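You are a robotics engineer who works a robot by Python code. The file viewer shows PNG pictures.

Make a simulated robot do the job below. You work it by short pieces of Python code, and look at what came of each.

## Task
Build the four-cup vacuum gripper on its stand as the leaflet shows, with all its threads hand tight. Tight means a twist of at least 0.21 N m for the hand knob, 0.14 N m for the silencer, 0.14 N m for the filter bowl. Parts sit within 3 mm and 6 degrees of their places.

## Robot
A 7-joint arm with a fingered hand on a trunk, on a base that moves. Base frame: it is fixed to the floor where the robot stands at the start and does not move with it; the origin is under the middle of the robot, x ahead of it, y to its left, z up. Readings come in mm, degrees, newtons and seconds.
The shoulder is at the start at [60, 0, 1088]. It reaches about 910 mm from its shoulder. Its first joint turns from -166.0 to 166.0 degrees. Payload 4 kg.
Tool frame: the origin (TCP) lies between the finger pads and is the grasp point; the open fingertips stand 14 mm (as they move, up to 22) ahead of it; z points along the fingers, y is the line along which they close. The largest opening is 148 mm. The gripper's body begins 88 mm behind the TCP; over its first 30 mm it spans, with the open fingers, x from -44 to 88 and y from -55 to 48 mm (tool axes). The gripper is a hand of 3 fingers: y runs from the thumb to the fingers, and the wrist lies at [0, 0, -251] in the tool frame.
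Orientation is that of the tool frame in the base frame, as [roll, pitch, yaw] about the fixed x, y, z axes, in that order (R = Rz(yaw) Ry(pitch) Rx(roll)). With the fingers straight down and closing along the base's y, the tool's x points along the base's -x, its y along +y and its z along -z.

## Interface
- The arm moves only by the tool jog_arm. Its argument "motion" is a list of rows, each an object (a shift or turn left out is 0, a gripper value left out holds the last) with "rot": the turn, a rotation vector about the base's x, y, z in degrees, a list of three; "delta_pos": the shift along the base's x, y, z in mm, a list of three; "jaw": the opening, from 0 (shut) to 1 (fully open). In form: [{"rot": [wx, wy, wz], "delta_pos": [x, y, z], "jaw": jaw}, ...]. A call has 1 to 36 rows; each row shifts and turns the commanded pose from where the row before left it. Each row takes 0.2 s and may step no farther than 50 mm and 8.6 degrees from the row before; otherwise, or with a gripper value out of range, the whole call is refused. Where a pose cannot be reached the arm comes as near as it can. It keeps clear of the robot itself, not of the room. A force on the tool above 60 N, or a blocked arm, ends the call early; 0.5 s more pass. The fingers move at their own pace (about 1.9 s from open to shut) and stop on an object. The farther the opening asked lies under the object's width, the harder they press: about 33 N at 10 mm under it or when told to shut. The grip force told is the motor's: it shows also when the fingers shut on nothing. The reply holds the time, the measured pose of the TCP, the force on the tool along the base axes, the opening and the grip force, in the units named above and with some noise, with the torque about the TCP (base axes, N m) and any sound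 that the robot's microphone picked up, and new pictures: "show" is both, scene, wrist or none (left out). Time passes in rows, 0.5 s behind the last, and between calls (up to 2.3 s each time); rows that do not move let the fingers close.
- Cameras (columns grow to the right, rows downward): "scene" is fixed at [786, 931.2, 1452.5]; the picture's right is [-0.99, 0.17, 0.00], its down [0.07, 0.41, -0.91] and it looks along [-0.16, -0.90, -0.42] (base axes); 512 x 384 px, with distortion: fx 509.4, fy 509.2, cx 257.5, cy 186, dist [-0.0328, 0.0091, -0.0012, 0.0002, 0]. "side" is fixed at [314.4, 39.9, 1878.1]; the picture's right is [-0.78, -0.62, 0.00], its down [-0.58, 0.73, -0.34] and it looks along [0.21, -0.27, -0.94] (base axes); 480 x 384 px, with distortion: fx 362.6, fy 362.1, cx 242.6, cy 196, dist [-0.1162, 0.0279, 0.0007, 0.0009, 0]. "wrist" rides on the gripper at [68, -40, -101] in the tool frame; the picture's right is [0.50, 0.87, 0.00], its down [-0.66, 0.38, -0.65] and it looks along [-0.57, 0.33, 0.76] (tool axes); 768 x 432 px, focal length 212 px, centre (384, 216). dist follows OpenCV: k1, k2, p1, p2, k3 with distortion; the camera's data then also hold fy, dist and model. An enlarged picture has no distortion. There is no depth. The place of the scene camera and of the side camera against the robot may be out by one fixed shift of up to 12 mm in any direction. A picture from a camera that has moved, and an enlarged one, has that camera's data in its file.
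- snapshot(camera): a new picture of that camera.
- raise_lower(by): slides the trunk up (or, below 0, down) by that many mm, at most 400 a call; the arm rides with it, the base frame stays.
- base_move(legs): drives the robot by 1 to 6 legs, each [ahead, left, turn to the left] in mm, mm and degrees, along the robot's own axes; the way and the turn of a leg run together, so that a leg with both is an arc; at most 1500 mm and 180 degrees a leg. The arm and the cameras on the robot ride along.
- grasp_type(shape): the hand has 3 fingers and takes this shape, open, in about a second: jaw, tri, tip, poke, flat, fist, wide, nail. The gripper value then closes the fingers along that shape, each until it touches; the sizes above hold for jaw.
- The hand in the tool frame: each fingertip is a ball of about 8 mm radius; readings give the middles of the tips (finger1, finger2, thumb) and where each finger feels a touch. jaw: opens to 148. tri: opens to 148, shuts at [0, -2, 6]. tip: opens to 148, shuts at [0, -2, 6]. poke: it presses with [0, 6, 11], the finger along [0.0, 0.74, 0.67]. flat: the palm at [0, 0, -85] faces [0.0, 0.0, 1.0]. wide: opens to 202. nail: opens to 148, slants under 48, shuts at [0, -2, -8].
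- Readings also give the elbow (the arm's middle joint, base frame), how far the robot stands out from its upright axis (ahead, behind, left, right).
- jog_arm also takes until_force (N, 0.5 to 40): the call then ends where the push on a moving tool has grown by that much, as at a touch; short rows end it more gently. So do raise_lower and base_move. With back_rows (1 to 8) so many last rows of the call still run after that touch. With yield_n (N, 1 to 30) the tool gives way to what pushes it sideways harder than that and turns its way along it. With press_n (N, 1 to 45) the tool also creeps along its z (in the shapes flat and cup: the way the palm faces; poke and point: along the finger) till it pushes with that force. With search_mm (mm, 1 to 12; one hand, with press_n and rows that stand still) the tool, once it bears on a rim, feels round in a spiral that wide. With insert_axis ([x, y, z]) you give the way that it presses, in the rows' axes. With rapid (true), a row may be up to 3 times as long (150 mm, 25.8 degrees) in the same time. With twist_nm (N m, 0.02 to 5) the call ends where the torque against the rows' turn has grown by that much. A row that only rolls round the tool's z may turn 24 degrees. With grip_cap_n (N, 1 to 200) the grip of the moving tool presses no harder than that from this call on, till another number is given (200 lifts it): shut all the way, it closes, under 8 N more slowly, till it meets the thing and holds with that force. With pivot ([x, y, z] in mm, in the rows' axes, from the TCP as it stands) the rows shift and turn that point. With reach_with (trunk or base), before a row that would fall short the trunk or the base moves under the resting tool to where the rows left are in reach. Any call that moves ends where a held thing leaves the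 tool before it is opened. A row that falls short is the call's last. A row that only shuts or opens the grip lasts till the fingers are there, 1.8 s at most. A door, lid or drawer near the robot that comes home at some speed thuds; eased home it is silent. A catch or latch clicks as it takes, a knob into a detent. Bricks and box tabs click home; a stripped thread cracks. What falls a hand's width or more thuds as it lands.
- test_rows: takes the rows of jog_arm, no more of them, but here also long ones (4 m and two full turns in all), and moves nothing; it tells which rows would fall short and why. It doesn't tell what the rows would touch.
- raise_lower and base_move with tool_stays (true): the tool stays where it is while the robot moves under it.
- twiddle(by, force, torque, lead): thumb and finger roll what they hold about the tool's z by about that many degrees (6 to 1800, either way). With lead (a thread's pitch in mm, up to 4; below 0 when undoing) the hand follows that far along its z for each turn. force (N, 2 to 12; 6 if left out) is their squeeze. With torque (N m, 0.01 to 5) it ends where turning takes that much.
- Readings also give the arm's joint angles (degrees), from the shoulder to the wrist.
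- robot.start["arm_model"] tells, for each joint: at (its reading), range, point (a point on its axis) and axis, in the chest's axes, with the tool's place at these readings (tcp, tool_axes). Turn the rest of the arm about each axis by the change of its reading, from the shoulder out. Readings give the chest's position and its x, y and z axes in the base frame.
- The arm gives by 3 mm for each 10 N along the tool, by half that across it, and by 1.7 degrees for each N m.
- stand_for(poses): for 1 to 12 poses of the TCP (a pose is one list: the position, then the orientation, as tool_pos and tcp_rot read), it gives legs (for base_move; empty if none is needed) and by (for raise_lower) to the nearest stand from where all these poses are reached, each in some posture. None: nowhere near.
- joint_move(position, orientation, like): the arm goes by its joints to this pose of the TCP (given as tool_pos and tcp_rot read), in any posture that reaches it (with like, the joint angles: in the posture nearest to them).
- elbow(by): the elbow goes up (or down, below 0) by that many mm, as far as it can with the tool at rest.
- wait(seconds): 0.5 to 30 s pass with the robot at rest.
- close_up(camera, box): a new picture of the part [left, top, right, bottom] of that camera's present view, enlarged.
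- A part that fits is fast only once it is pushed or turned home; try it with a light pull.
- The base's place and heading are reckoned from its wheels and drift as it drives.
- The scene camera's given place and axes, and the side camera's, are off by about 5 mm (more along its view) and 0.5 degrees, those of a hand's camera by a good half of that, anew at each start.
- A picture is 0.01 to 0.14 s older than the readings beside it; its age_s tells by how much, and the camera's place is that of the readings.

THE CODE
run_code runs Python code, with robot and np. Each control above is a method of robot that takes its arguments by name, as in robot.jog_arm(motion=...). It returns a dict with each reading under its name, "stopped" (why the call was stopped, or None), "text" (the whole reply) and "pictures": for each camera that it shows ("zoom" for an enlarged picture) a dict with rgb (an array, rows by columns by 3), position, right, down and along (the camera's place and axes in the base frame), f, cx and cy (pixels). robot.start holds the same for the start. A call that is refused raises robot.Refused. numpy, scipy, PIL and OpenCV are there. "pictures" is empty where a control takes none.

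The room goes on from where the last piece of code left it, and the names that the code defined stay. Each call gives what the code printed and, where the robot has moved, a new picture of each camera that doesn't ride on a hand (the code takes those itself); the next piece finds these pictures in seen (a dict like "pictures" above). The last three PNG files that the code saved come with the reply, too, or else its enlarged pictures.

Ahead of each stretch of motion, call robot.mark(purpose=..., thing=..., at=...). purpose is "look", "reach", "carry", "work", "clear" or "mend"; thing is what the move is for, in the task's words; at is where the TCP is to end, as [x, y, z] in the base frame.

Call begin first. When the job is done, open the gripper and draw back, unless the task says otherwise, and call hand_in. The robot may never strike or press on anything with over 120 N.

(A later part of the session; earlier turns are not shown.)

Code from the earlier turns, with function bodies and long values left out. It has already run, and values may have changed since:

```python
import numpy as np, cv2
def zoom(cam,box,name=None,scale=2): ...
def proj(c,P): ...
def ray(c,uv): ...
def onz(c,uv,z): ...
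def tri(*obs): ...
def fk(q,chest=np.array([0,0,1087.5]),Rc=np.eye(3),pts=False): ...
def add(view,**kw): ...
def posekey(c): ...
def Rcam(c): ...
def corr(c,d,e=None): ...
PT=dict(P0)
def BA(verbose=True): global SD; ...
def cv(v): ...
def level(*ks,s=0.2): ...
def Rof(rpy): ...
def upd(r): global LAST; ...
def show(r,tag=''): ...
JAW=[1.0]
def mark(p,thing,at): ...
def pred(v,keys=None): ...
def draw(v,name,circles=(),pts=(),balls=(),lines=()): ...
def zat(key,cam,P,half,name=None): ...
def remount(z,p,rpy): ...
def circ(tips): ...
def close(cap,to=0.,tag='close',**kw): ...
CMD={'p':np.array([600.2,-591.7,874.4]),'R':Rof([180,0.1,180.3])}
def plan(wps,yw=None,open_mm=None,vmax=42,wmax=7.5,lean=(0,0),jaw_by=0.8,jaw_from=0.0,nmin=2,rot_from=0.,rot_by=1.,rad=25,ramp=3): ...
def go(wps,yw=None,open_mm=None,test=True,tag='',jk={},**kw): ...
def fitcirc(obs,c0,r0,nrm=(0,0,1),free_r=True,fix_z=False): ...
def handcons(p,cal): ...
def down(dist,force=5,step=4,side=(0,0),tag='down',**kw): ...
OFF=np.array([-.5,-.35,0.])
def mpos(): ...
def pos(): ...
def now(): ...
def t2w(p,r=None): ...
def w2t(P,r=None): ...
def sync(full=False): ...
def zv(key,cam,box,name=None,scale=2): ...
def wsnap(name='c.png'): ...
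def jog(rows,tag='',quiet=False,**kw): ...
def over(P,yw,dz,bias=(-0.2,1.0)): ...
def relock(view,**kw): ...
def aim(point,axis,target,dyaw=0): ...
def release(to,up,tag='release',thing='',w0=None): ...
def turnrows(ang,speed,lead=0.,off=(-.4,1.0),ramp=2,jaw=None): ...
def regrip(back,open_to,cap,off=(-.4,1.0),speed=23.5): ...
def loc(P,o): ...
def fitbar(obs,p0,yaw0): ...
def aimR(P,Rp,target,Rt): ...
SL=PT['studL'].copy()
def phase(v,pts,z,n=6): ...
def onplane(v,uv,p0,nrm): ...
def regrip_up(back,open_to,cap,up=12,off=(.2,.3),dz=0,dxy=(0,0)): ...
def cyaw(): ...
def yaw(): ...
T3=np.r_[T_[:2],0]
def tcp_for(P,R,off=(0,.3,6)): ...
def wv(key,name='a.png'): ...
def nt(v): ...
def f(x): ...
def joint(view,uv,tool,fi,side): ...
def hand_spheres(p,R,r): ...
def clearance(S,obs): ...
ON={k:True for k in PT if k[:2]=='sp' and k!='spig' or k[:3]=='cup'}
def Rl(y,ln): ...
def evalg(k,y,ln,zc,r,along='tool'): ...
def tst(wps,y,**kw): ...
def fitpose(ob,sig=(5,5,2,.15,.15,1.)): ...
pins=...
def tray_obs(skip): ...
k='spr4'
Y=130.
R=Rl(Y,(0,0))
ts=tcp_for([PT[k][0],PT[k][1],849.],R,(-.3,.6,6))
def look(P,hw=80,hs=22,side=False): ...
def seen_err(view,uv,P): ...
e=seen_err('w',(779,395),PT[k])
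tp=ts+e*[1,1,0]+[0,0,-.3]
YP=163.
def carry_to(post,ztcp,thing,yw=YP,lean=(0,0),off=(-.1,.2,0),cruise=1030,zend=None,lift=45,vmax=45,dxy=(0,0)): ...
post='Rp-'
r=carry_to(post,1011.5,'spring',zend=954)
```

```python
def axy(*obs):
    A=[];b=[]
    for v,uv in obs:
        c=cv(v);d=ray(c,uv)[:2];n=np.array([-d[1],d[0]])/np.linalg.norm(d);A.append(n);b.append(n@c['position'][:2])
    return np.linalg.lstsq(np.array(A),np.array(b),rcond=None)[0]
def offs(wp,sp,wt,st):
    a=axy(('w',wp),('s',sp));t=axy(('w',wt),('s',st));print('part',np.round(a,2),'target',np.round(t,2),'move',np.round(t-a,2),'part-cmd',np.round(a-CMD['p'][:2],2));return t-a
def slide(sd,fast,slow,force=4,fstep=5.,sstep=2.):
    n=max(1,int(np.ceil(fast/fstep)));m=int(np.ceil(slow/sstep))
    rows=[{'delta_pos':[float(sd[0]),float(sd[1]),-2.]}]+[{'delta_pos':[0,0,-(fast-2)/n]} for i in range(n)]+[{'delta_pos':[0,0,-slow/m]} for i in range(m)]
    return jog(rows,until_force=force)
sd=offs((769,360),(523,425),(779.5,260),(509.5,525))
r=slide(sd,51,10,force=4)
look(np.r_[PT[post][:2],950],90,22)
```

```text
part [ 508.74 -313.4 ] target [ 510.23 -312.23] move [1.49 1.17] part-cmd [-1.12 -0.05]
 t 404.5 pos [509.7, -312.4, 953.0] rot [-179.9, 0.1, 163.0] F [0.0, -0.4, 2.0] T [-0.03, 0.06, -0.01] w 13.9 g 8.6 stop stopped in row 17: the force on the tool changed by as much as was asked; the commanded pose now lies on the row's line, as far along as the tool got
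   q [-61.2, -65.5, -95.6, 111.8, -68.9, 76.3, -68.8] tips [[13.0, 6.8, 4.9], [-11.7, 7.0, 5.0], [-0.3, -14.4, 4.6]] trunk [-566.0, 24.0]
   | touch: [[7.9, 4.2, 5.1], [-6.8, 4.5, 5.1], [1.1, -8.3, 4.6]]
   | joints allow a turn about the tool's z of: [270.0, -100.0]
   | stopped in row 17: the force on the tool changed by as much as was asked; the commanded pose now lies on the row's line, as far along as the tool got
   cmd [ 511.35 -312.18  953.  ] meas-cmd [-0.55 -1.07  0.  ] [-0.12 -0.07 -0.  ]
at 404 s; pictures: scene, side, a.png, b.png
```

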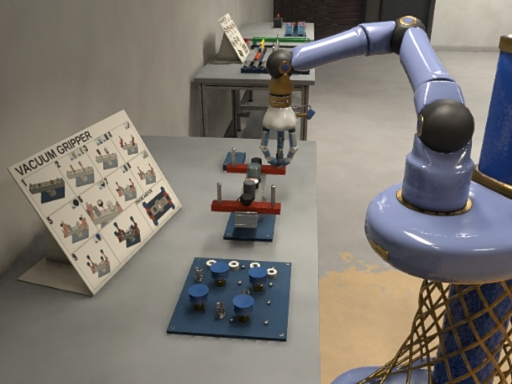

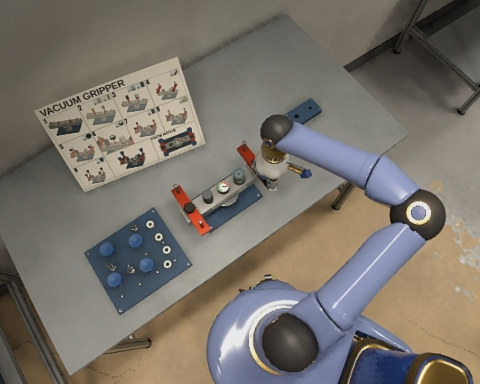

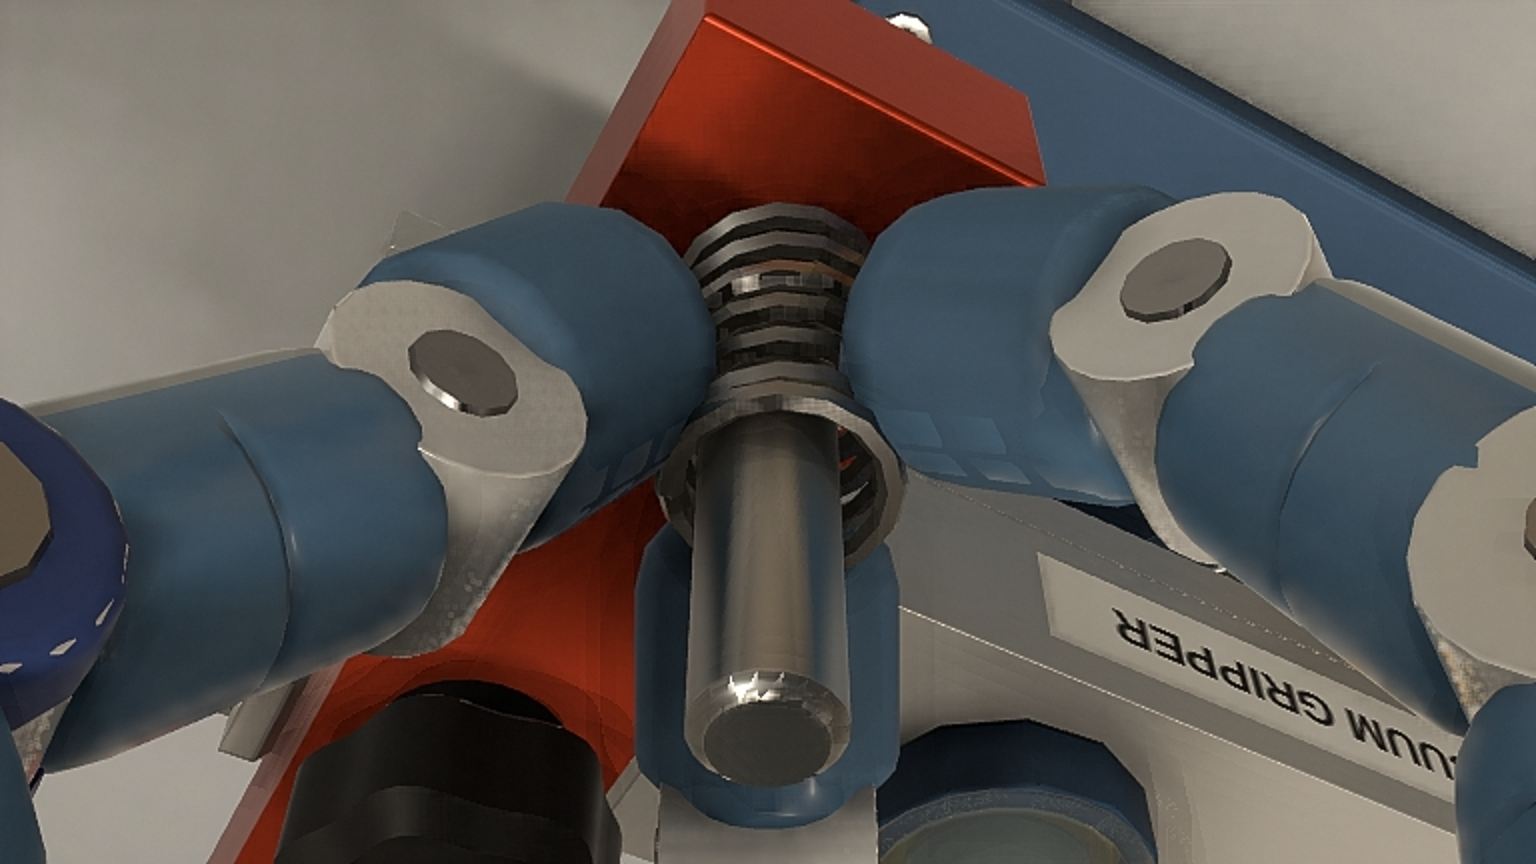

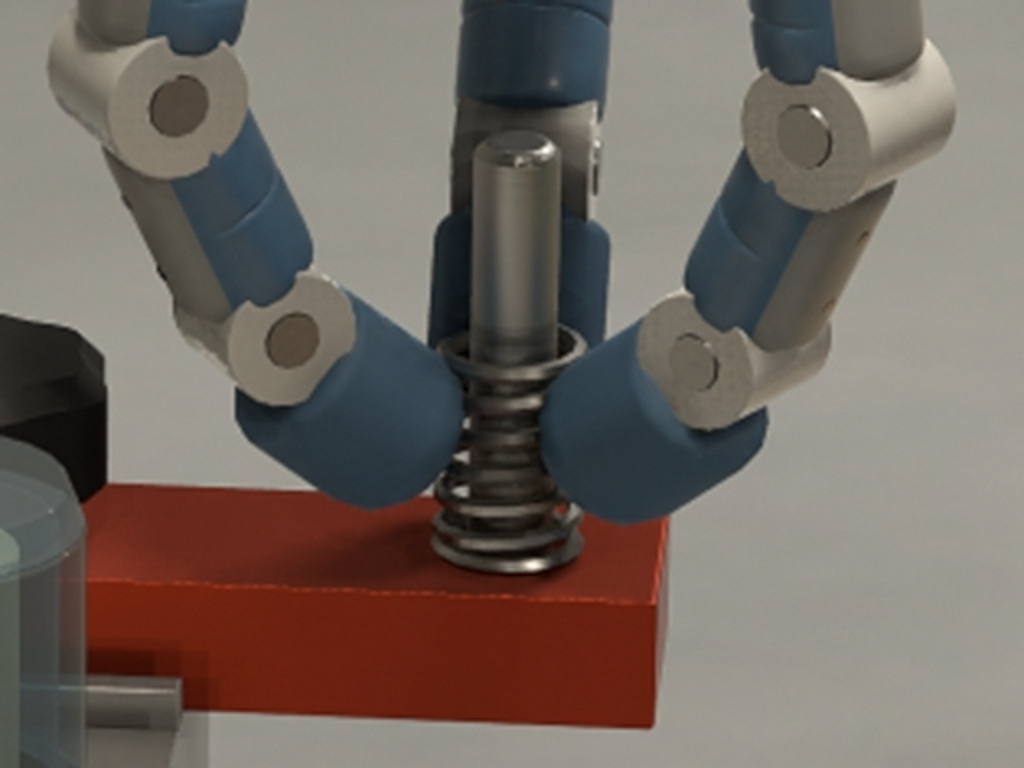

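```python
def fetch(k,Y,zc,rel,op,prev,thing,lean=(0,0),hover=27,cruise=1015,off=(-.2,.4,6),dxy=(0,0),rise=None,vmax=45):
    R=Rl(Y,lean);ts=tcp_for([PT[k][0]+dxy[0],PT[k][1]+dxy[1],zc],R,off)
    p0=CMD['p'].copy();rise=rise or 996
    mark('clear',prev,np.r_[p0[:2],rise])
    h=rise-p0[2];n=max(2,int(np.ceil(h/14)));w=np.minimum(np.arange(1,n+1),3.);w=w/w.sum()*h
    rows=[{'jaw':rel/148}]+[{'delta_pos':[0,0,float(x)]} for x in w]
    # test the whole way first
    CMD['p']=np.r_[p0[:2],rise];j0=JAW[0];JAW[0]=rel/148
    d=(ts-p0)[:2];L=np.linalg.norm(d);u=d/L
    tb=(SL@T3+75-p0@T3)/(u@T3[:2]);tb=float(np.clip(tb,5,L-5))
    wp=[np.r_[p0[:2],cruise+6],np.r_[p0[:2]+u*(tb+(L-tb)*.25),cruise+3],ts+[0,0,max(85,hover+40)],ts+[0,0,hover]]
    rows2=plan(wp,Y,op,lean=lean,vmax=vmax,rad=40,rot_from=.04,rot_by=.8,jaw_from=.05,ramp=2)
    CMD['p']=p0;JAW[0]=j0
    t=robot.test_rows(motion=(rows+rows2)[:36])['text']
    if 'every row is in reach' not in t: print(t);return None
    r=jog(rows,quiet=True);print('off',r['tool_pos'],r['ft_force'],r['width'],r['stopped'])
    if r['stopped']: return None
    mark('reach',thing,ts)
    r=jog(rows2);return ts
k='spr2';Y=183.2
ts=fetch(k,Y,849,23,22,'spring','spring',hover=32)
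look(PT[k]+[0,0,5],110,25)
pred('w',[k,'cup2','cup4']);pred('s',[k])
```

```text
off [509.6, -309.9, 995.3] [-0.2, 0.8, 0.7] 22.9 None
 t 410.1 pos [668.1, 125.5, 888.7] rot [-180.0, 0.1, -176.9] F [0.3, -0.4, 0.4] T [-0.02, -0.01, 0.01] w 22.9 g 0.0 stop None
   q [-132.6, -64.7, -110.2, 106.3, -69.3, 65.2, -28.6] tips [[15.7, 8.8, 5.9], [-16.2, 8.9, 5.9], [-0.5, -18.8, 6.3]] trunk [-566.0, 24.0]
   | joints allow a turn about the tool's z of: [220.0, -140.0]
   cmd [669.72 123.39 887.  ] meas-cmd [-0.52  1.26  1.7 ] [ 0.01 -0.1  -0.1 ]
w spr2 [768. 406.]
w cup4 [1080.  762.]
s spr2 [514. 427.]
at 410 s; pictures: scene, side, a.png, b.png
```

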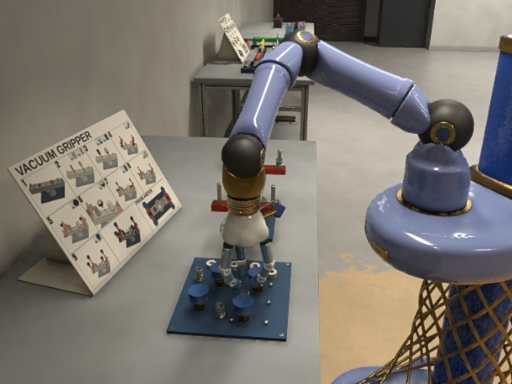

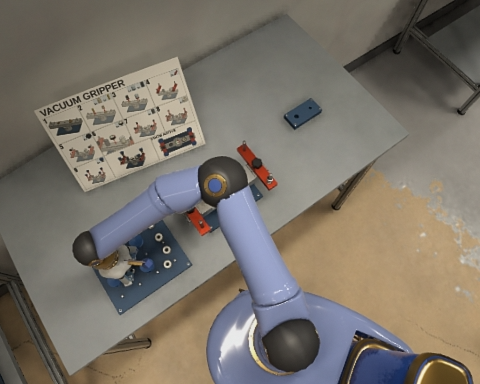

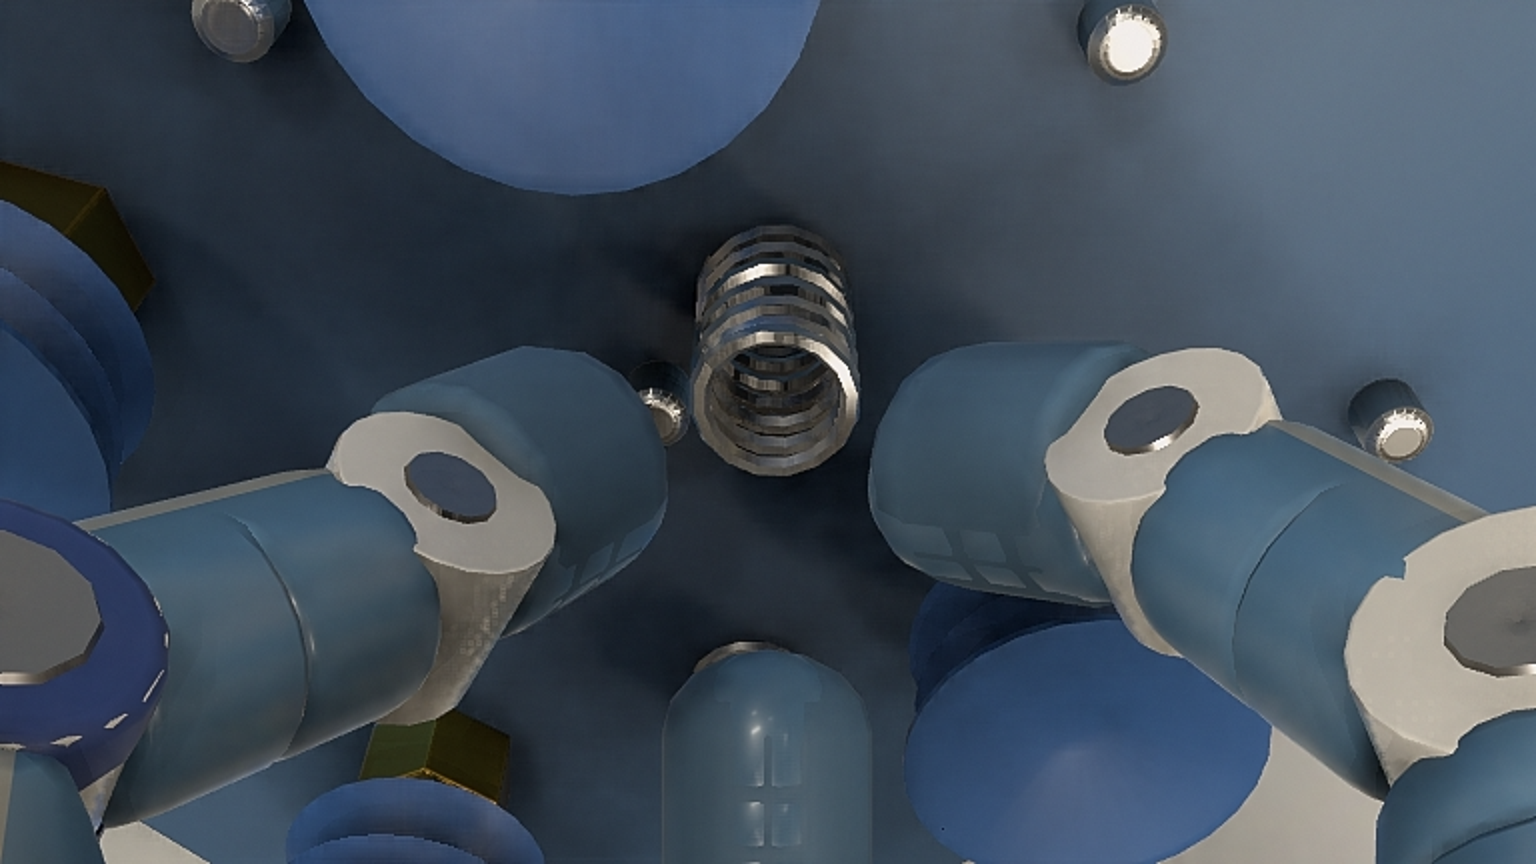

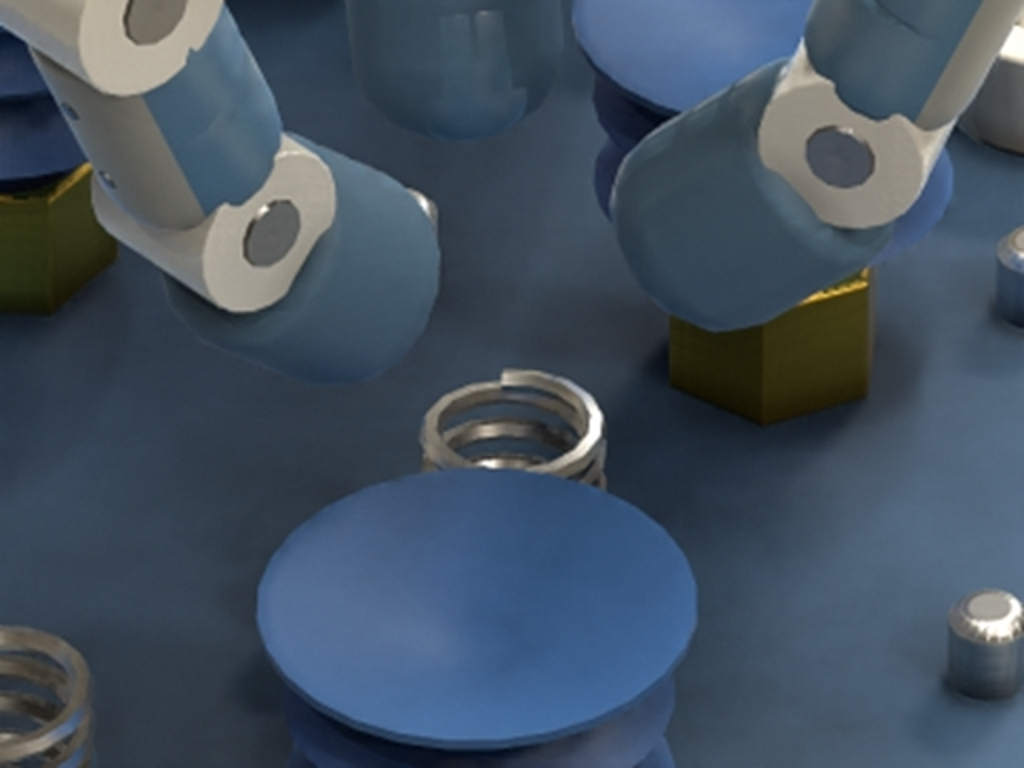

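```python
def grab(k,uv,ts,Y,op,thing,cap,lean=(0,0),gain=.7,dz=-.3,force=4,ztop=None,vmax=12):
    P=PT[k].copy()
    if ztop: P[2]=ztop
    e=seen_err('w',uv,P)+ (CMD['p']-pos())*[1,1,0]
    tp=ts+gain*e*[1,1,0]+[0,0,dz]
    mark('reach',thing,tp)
    r=go([tp],Y,op,lean=lean,vmax=vmax,jk=dict(until_force=force))
    if r is None or r['stopped']: return r
    r=jog([{'jaw':0.}]*3,grip_cap_n=cap);print(circ(r['fingertips']));return r
r=grab(k,(776,403),ts,Y,22,'spring',8)
look(PT[k]-[0,0,5],110,25)
```

```text
seen-map [-0.74  0.48  0.  ]
 t 412.0 pos [669.6, 124.4, 854.8] rot [-180.0, 0.1, -176.8] F [0.7, -0.4, 1.0] T [-0.03, -0.01, 0.01] w 22.9 g 0.1 stop None
   q [-133.9, -67.4, -113.6, 106.4, -72.9, 62.4, -27.1] tips [[15.7, 8.8, 5.9], [-16.2, 8.9, 5.9], [-0.5, -18.8, 6.3]] trunk [-566.0, 24.0]
   | joints allow a turn about the tool's z of: [220.0, -140.0]
   cmd [669.31 123.46 854.7 ] meas-cmd [1.39 0.09 0.1 ] [ 0.01 -0.1  -0.  ]
 t 413.4 pos [669.6, 124.1, 855.0] rot [-180.0, 0.2, -176.8] F [-0.2, -0.6, 0.2] T [0.01, -0.02, -0.02] w 15.0 g 7.5 stop None
   q [-133.9, -67.4, -113.6, 106.4, -72.9, 62.4, -27.1] tips [[13.5, 6.6, 5.6], [-12.4, 6.9, 5.4], [0.4, -14.1, 5.3]] trunk [-566.0, 24.0]
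   | mean force: [0.08, -0.19, 0.31]
   | touch: [[7.8, 4.4, 4.7], [-7.1, 4.8, 5.2], [1.3, -9.3, 4.3]]
   | joints allow a turn about the tool's z of: [220.0, -140.0]
   cmd [669.31 123.46 854.7 ] meas-cmd [ 1.39 -0.21  0.3 ] [ 0.01 -0.2  -0.  ]
(array([0.48, 0.35]), np.float64(14.447375277258818))
at 413 s; pictures: scene, side, a.png, b.png
```

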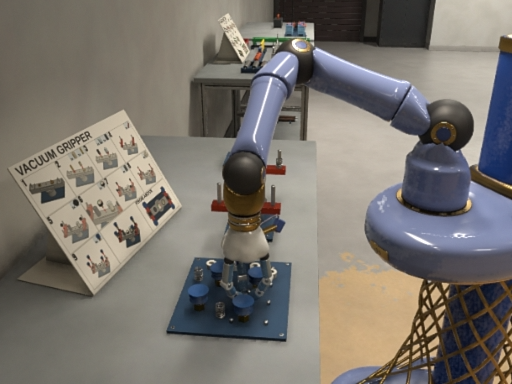

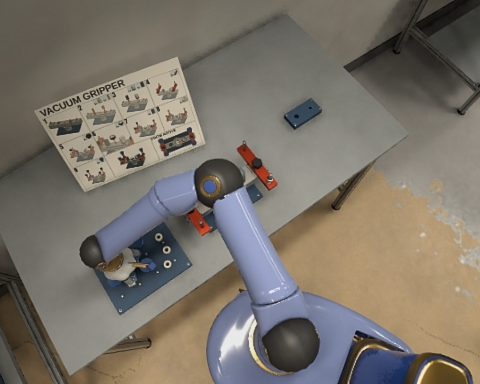

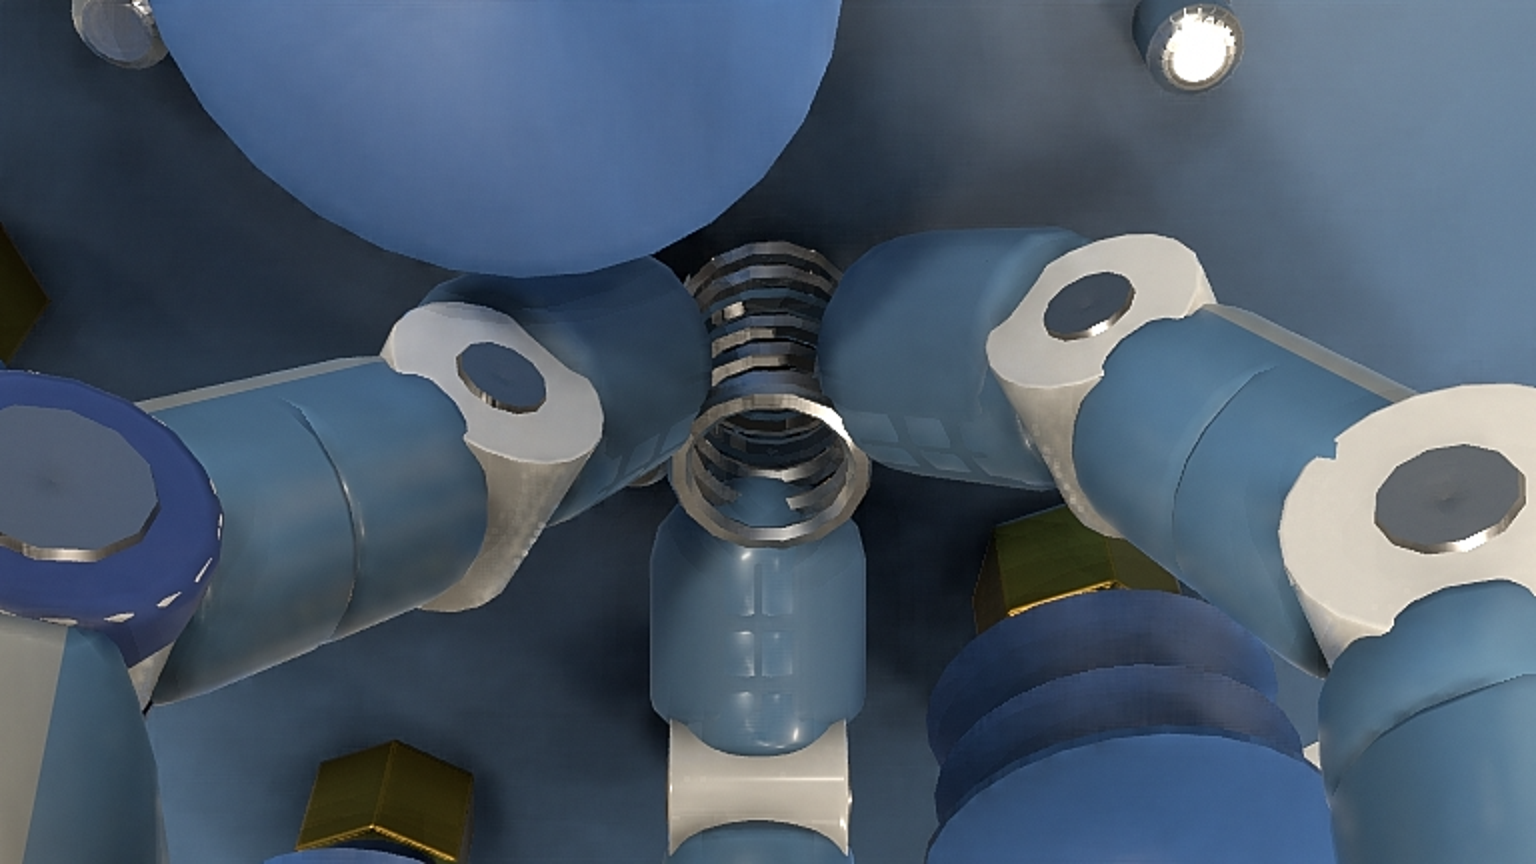

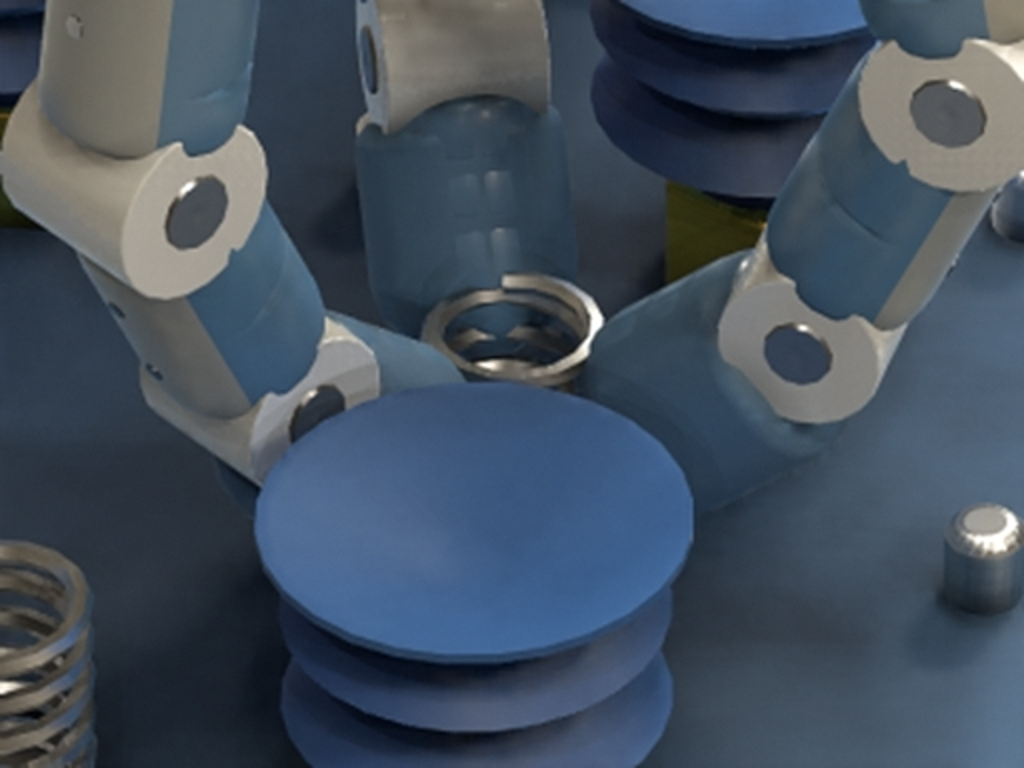

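```python
ON[k]=False
post='Rp+'
r=carry_to(post,1011.5,'spring',zend=954,lift=55,dxy=(.5,.3))
look(PT[post]+[0,0,14],70,20)
pred('w',[post]);pred('s',[post])
```

```text
t 417.3 pos [626.9, -344.4, 1012.8] rot [179.9, -0.3, 163.1] F [0.8, 0.7, -0.2] T [0.01, 0.01, -0.01] w 15.0 g 8.1 stop None
   q [-83.2, -63.5, -100.3, 81.1, -61.9, 85.2, -77.8] tips [[13.5, 6.6, 5.6], [-12.4, 6.9, 5.4], [0.4, -14.1, 5.3]] trunk [-566.0, 24.0]
   | touch: [[8.2, 4.4, 5.0], [-7.1, 4.4, 5.7], [0.7, -8.2, 4.4]]
   | joints allow a turn about the tool's z of: [270.0, -100.0]
   cmd [ 629.53 -345.87 1011.5 ] meas-cmd [-1.53  0.62  1.3 ] [0.18 0.26 0.1 ]
w Rp+ [766. 314.]
s Rp+ [515. 509.]
at 417 s; pictures: scene, side, a.png, b.png
```

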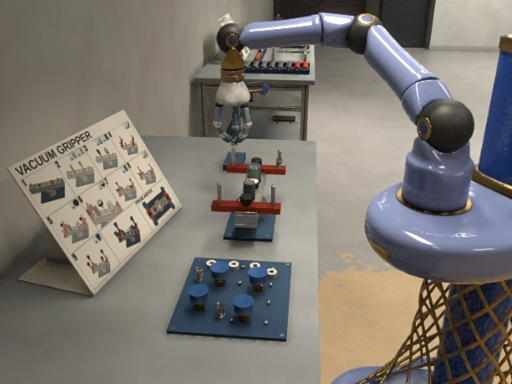

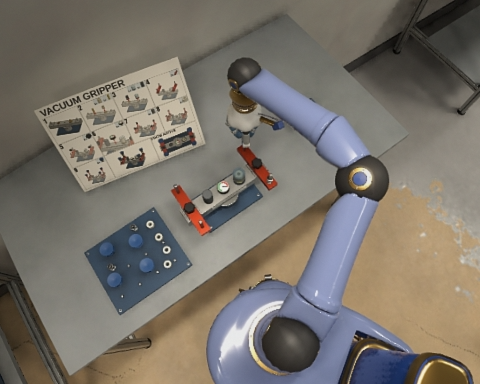

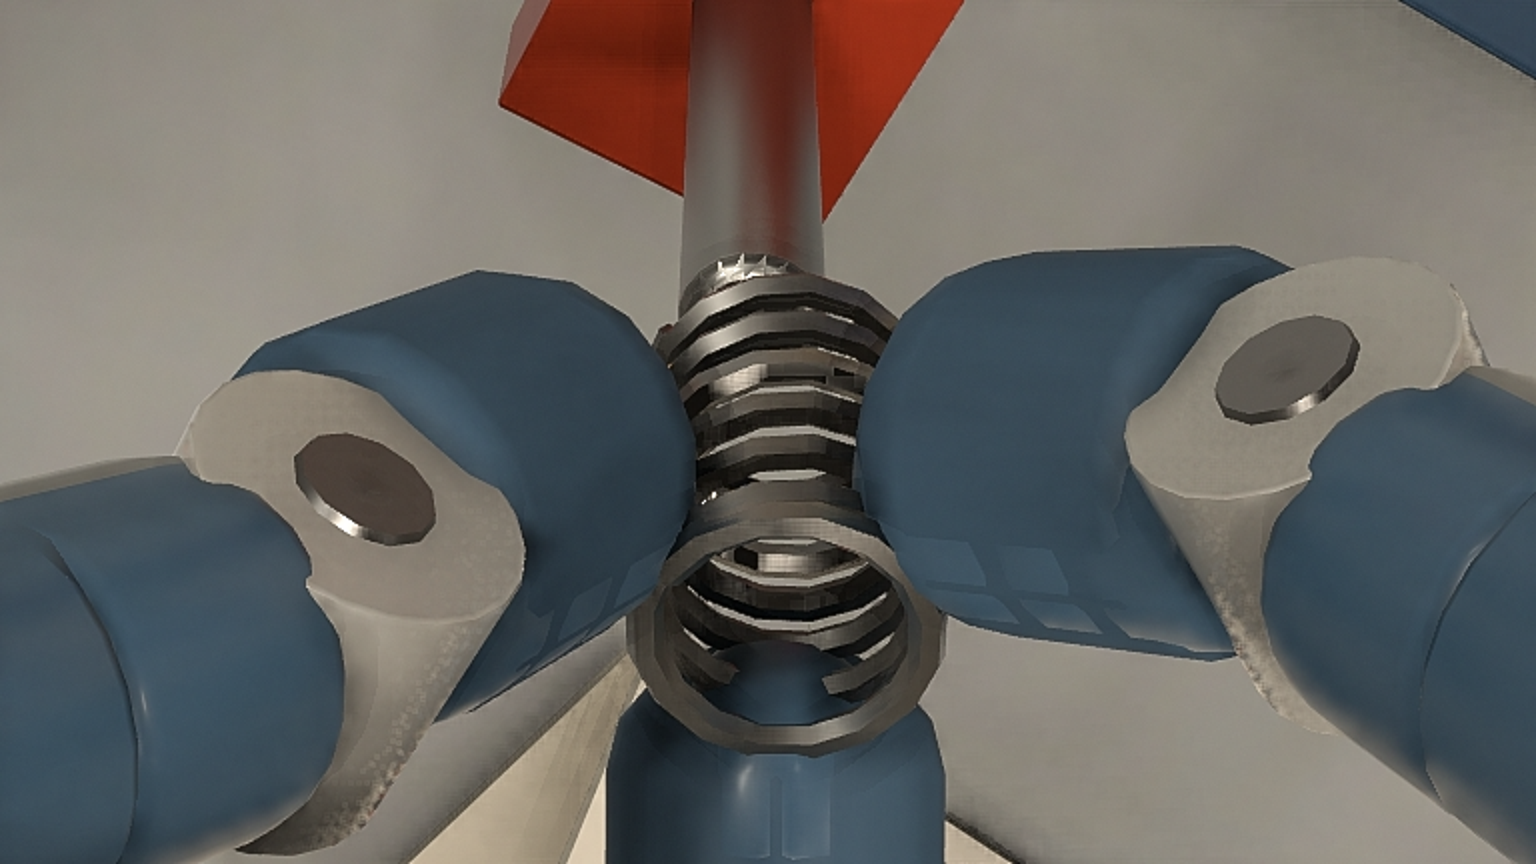

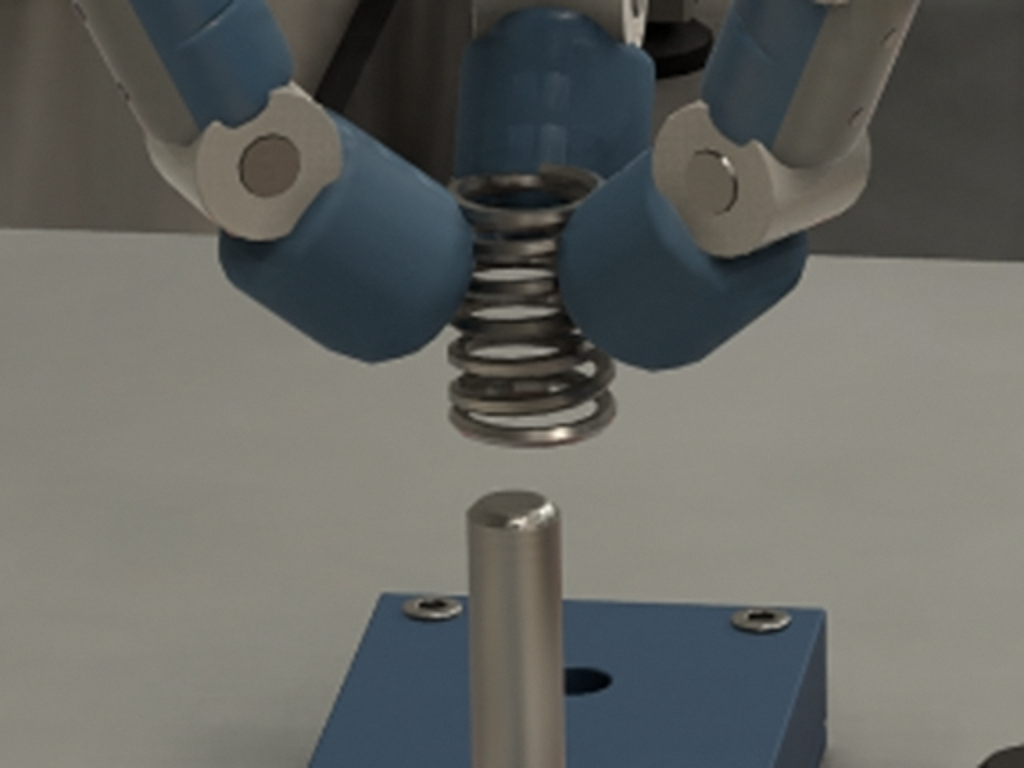

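```python
sd=offs((780,375),(533,412),(752,255),(513.5,520))
r=slide(sd*.8,51,11,force=4)
look(np.r_[PT[post][:2],950],90,22)
```

```text
part [ 627.07 -345.71] target [ 629.2  -346.97] move [ 2.13 -1.26] part-cmd [-2.46  0.17]
 t 421.5 pos [629.1, -345.9, 954.5] rot [179.9, -0.2, 163.2] F [0.2, -0.2, 1.4] T [0.0, -0.01, -0.02] w 14.7 g 8.1 stop stopped in row 18: the force on the tool changed by as much as was asked; the commanded pose now lies on the row's line, as far along as the tool got
   q [-83.5, -68.3, -103.4, 83.8, -66.5, 80.2, -75.7] tips [[12.4, 7.1, 5.2], [-12.4, 6.9, 5.4], [0.4, -14.1, 5.3]] trunk [-565.0, 25.0]
   | touch: [[7.6, 5.5, 4.9], [-6.9, 4.4, 4.6], [2.0, -7.6, 4.7]]
   | joints allow a turn about the tool's z of: [260.0, -100.0]
   | stopped in row 18: the force on the tool changed by as much as was asked; the commanded pose now lies on the row's line, as far along as the tool got
   cmd [ 631.23 -346.88  954.5 ] meas-cmd [-1.03  0.13  0.  ] [0.15 0.16 0.2 ]
at 422 s; pictures: scene, side, a.png, b.png
```

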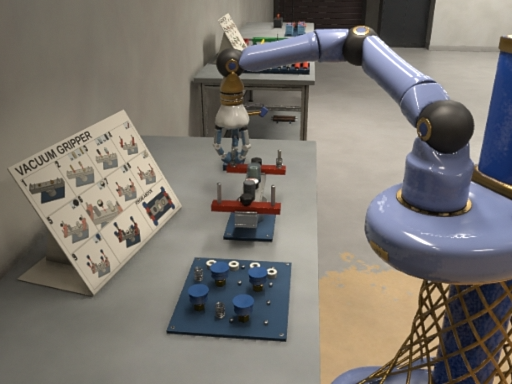

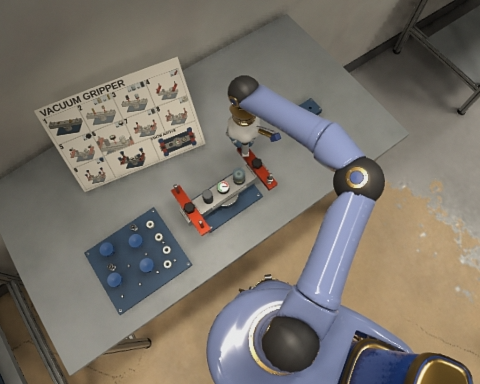

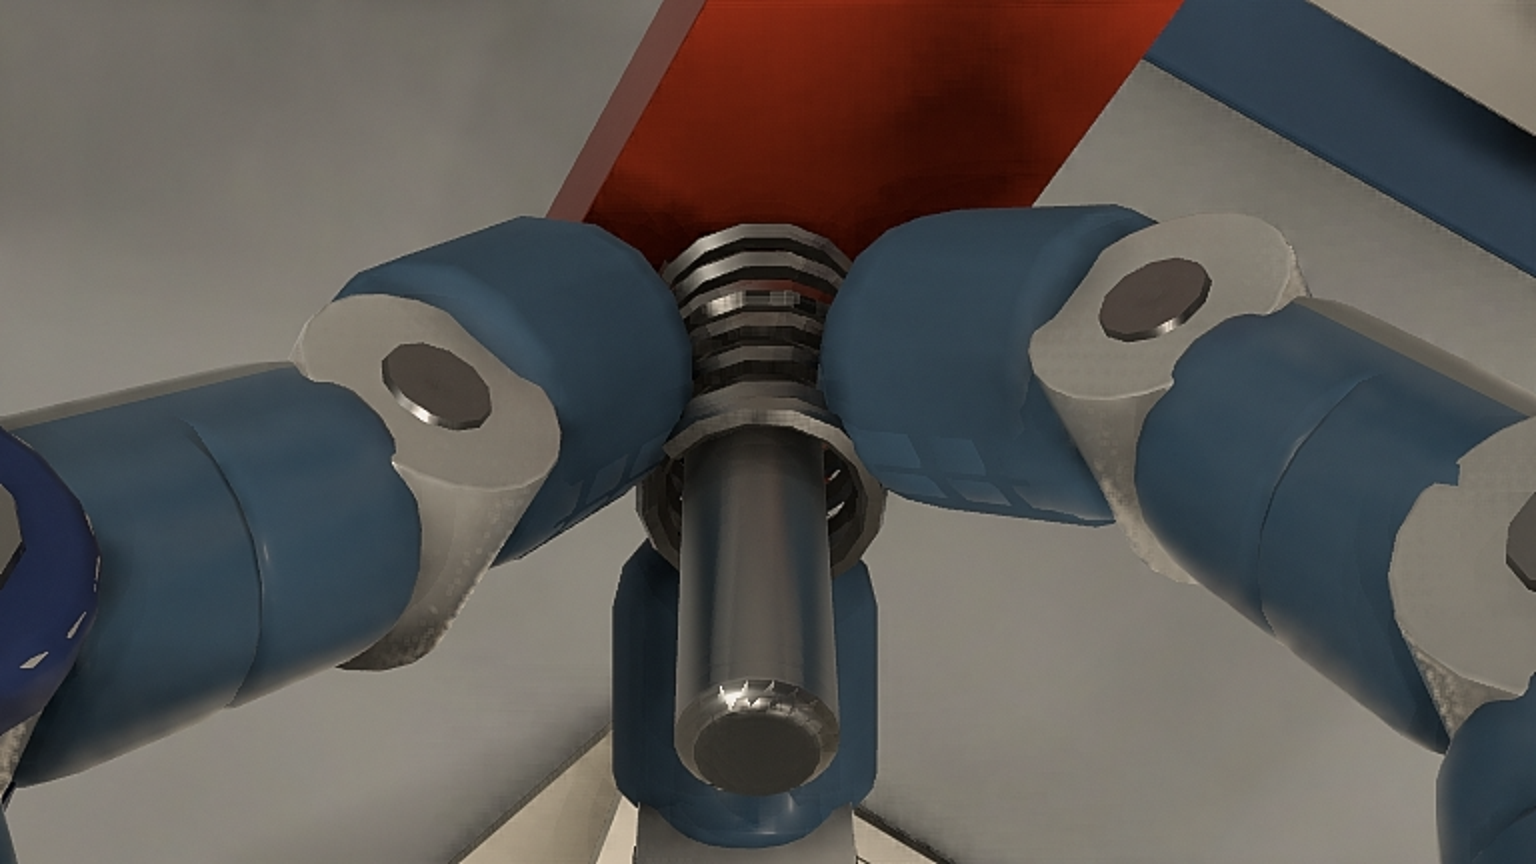

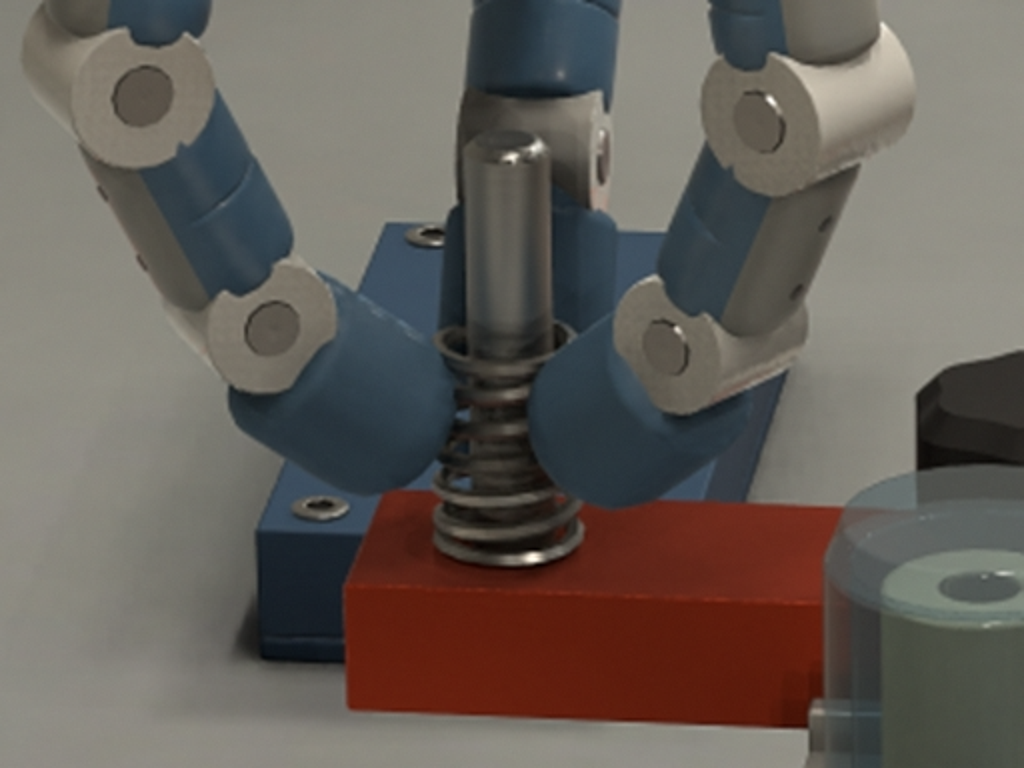

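```python
def clear2(S,skip):
    best=(1e9,None)
    for name,c,r,zt in tray_obs(skip):
        slabs=[(20.1,870,872),(18,860,862.5),(18,850,852),(15,846,872),(11.5,831,846)] if name[:3]=='cup' else [(r,800,zt)]
        for rr,z0,z1 in slabs:
            dh=np.hypot(S[:,0]-c[0],S[:,1]-c[1])-rr;dv=np.maximum(S[:,2]-z1,z0-S[:,2])
            d=np.where((dh>0)&(dv>0),np.hypot(dh,dv),np.maximum(dh,dv))-S[:,3]
            if d.min()<best[0]:best=(round(float(d.min()),1),name)
    return best
e58=np.array([np.cos(np.radians(58)),np.sin(np.radians(58)),0])
def ev3(y,mag,sh,r=18.5,zc=849.5,al=1.):
    ln=mag*np.array([-e58[1],e58[0]]);R=Rl(y,ln);p=tcp_for(np.r_[PT['spr3'][:2],zc]+sh*e58,R,(0,0,6));d=-R.apply([0,0,1]);d=d*al+(1-al)*np.array([0,0,1.])
    return [clear2(hand_spheres(p+d*h,R,r),'spr3') for h in (0,5,10,15,20,25,30)]
for mag in (0,6,9,12):
    for y in (147,148,149):
        print(mag,y,ev3(y,mag,.8))
```

```text
0 147 [(-2.0, 'cup3'), (-1.8, 'cup3'), (-0.3, 'cup4'), (-0.6, 'cup4'), (0.5, 'cup4'), (2.2, 'cup4'), (4.6, 'cup4')]
0 148 [(-1.7, 'cup4'), (-1.5, 'cup4'), (-0.8, 'cup4'), (-1.1, 'cup4'), (0.1, 'cup4'), (1.9, 'cup4'), (4.3, 'cup4')]
0 149 [(-2.3, 'cup4'), (-2.1, 'cup4'), (-1.3, 'cup4'), (-1.6, 'cup4'), (-0.4, 'cup4'), (1.6, 'cup4'), (4.0, 'cup4')]
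6 147 [(-0.1, 'cup3'), (-0.1, 'cup3'), (1.4, 'cup3'), (1.1, 'cup3'), (2.0, 'cup3'), (3.5, 'cup4'), (5.6, 'cup4')]
6 148 [(0.3, 'cup4'), (0.4, 'cup4'), (1.1, 'cup4'), (0.7, 'cup4'), (1.6, 'cup4'), (3.2, 'cup4'), (5.3, 'cup4')]
6 149 [(-0.2, 'cup4'), (-0.2, 'cup4'), (0.6, 'cup4'), (0.2, 'cup4'), (1.2, 'cup4'), (2.8, 'cup4'), (5.0, 'cup4')]
9 147 [(0.9, 'cup3'), (0.8, 'cup3'), (2.3, 'cup3'), (1.9, 'cup3'), (2.8, 'cup3'), (4.3, 'cup4'), (6.2, 'cup4')]
9 148 [(1.3, 'pin7'), (1.4, 'cup3'), (2.0, 'cup4'), (1.6, 'cup4'), (2.5, 'cup4'), (3.9, 'cup4'), (5.8, 'cup4')]
9 149 [(0.8, 'cup4'), (0.8, 'cup4'), (1.5, 'cup4'), (1.1, 'cup4'), (2.0, 'cup4'), (3.5, 'cup4'), (5.5, 'cup4')]
12 147 [(0.8, 'pin7'), (1.8, 'cup3'), (3.2, 'cup3'), (2.7, 'cup3'), (3.5, 'cup3'), (5.0, 'cup4'), (6.8, 'cup4')]
12 148 [(0.8, 'pin7'), (2.4, 'cup3'), (3.0, 'cup4'), (2.5, 'cup4'), (3.3, 'cup4'), (4.6, 'cup4'), (6.5, 'cup4')]
12 149 [(0.7, 'pin7'), (1.8, 'cup4'), (2.5, 'cup4'), (2.0, 'cup4'), (2.9, 'cup4'), (4.2, 'cup4'), (6.2, 'cup4')]
at 422 s; pictures: none, as the robot has not moved
```

```python
k='spr3';Y=147.8
LN=tuple(10*np.array([-e58[1],e58[0]]));R3=Rl(Y,LN);d3=-R3.apply([0,0,1]);print(d3)
ts3=tcp_for(np.r_[PT[k][:2],849.7]+.8*e58,R3,(0,0,6))
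hv=34
ts=fetch(k,Y,849.7,23,21.5,'spring','spring',lean=LN,hover=hv,off=(0,0,6),dxy=(.8*e58+d3*hv/d3[2])[:2])
look(PT[k]+[0,0,8],130,28)
pred('w',[k,'cup3','cup4']);pred('s',[k])
```

```text
[0.09 0.15 0.98]
off [631.5, -347.2, 992.8] [0.3, -0.4, -0.5] 22.2 None
 t 427.1 pos [725.9, 164.0, 887.2] rot [-170.1, 0.0, 147.5] F [0.0, -0.4, 0.6] T [0.0, 0.02, -0.02] w 21.2 g 0.0 stop None
   q [-151.4, -69.1, -117.0, 79.7, -63.2, 79.2, -1.6] tips [[15.7, 8.6, 7.0], [-16.4, 8.7, 5.8], [-0.1, -16.9, 5.5]] trunk [-565.0, 25.0]
   | joints allow a turn about the tool's z of: [180.0, -170.0]
   cmd [726.25 161.35 889.61] meas-cmd [ 0.75  1.8  -2.41] [ 0.1  -0.02 -0.3 ]
w spr3 [779. 402.]
w cup3 [547. 714.]
w cup4 [922.  61.]
s spr3 [515. 446.]
at 427 s; pictures: scene, side, a.png, b.png
```

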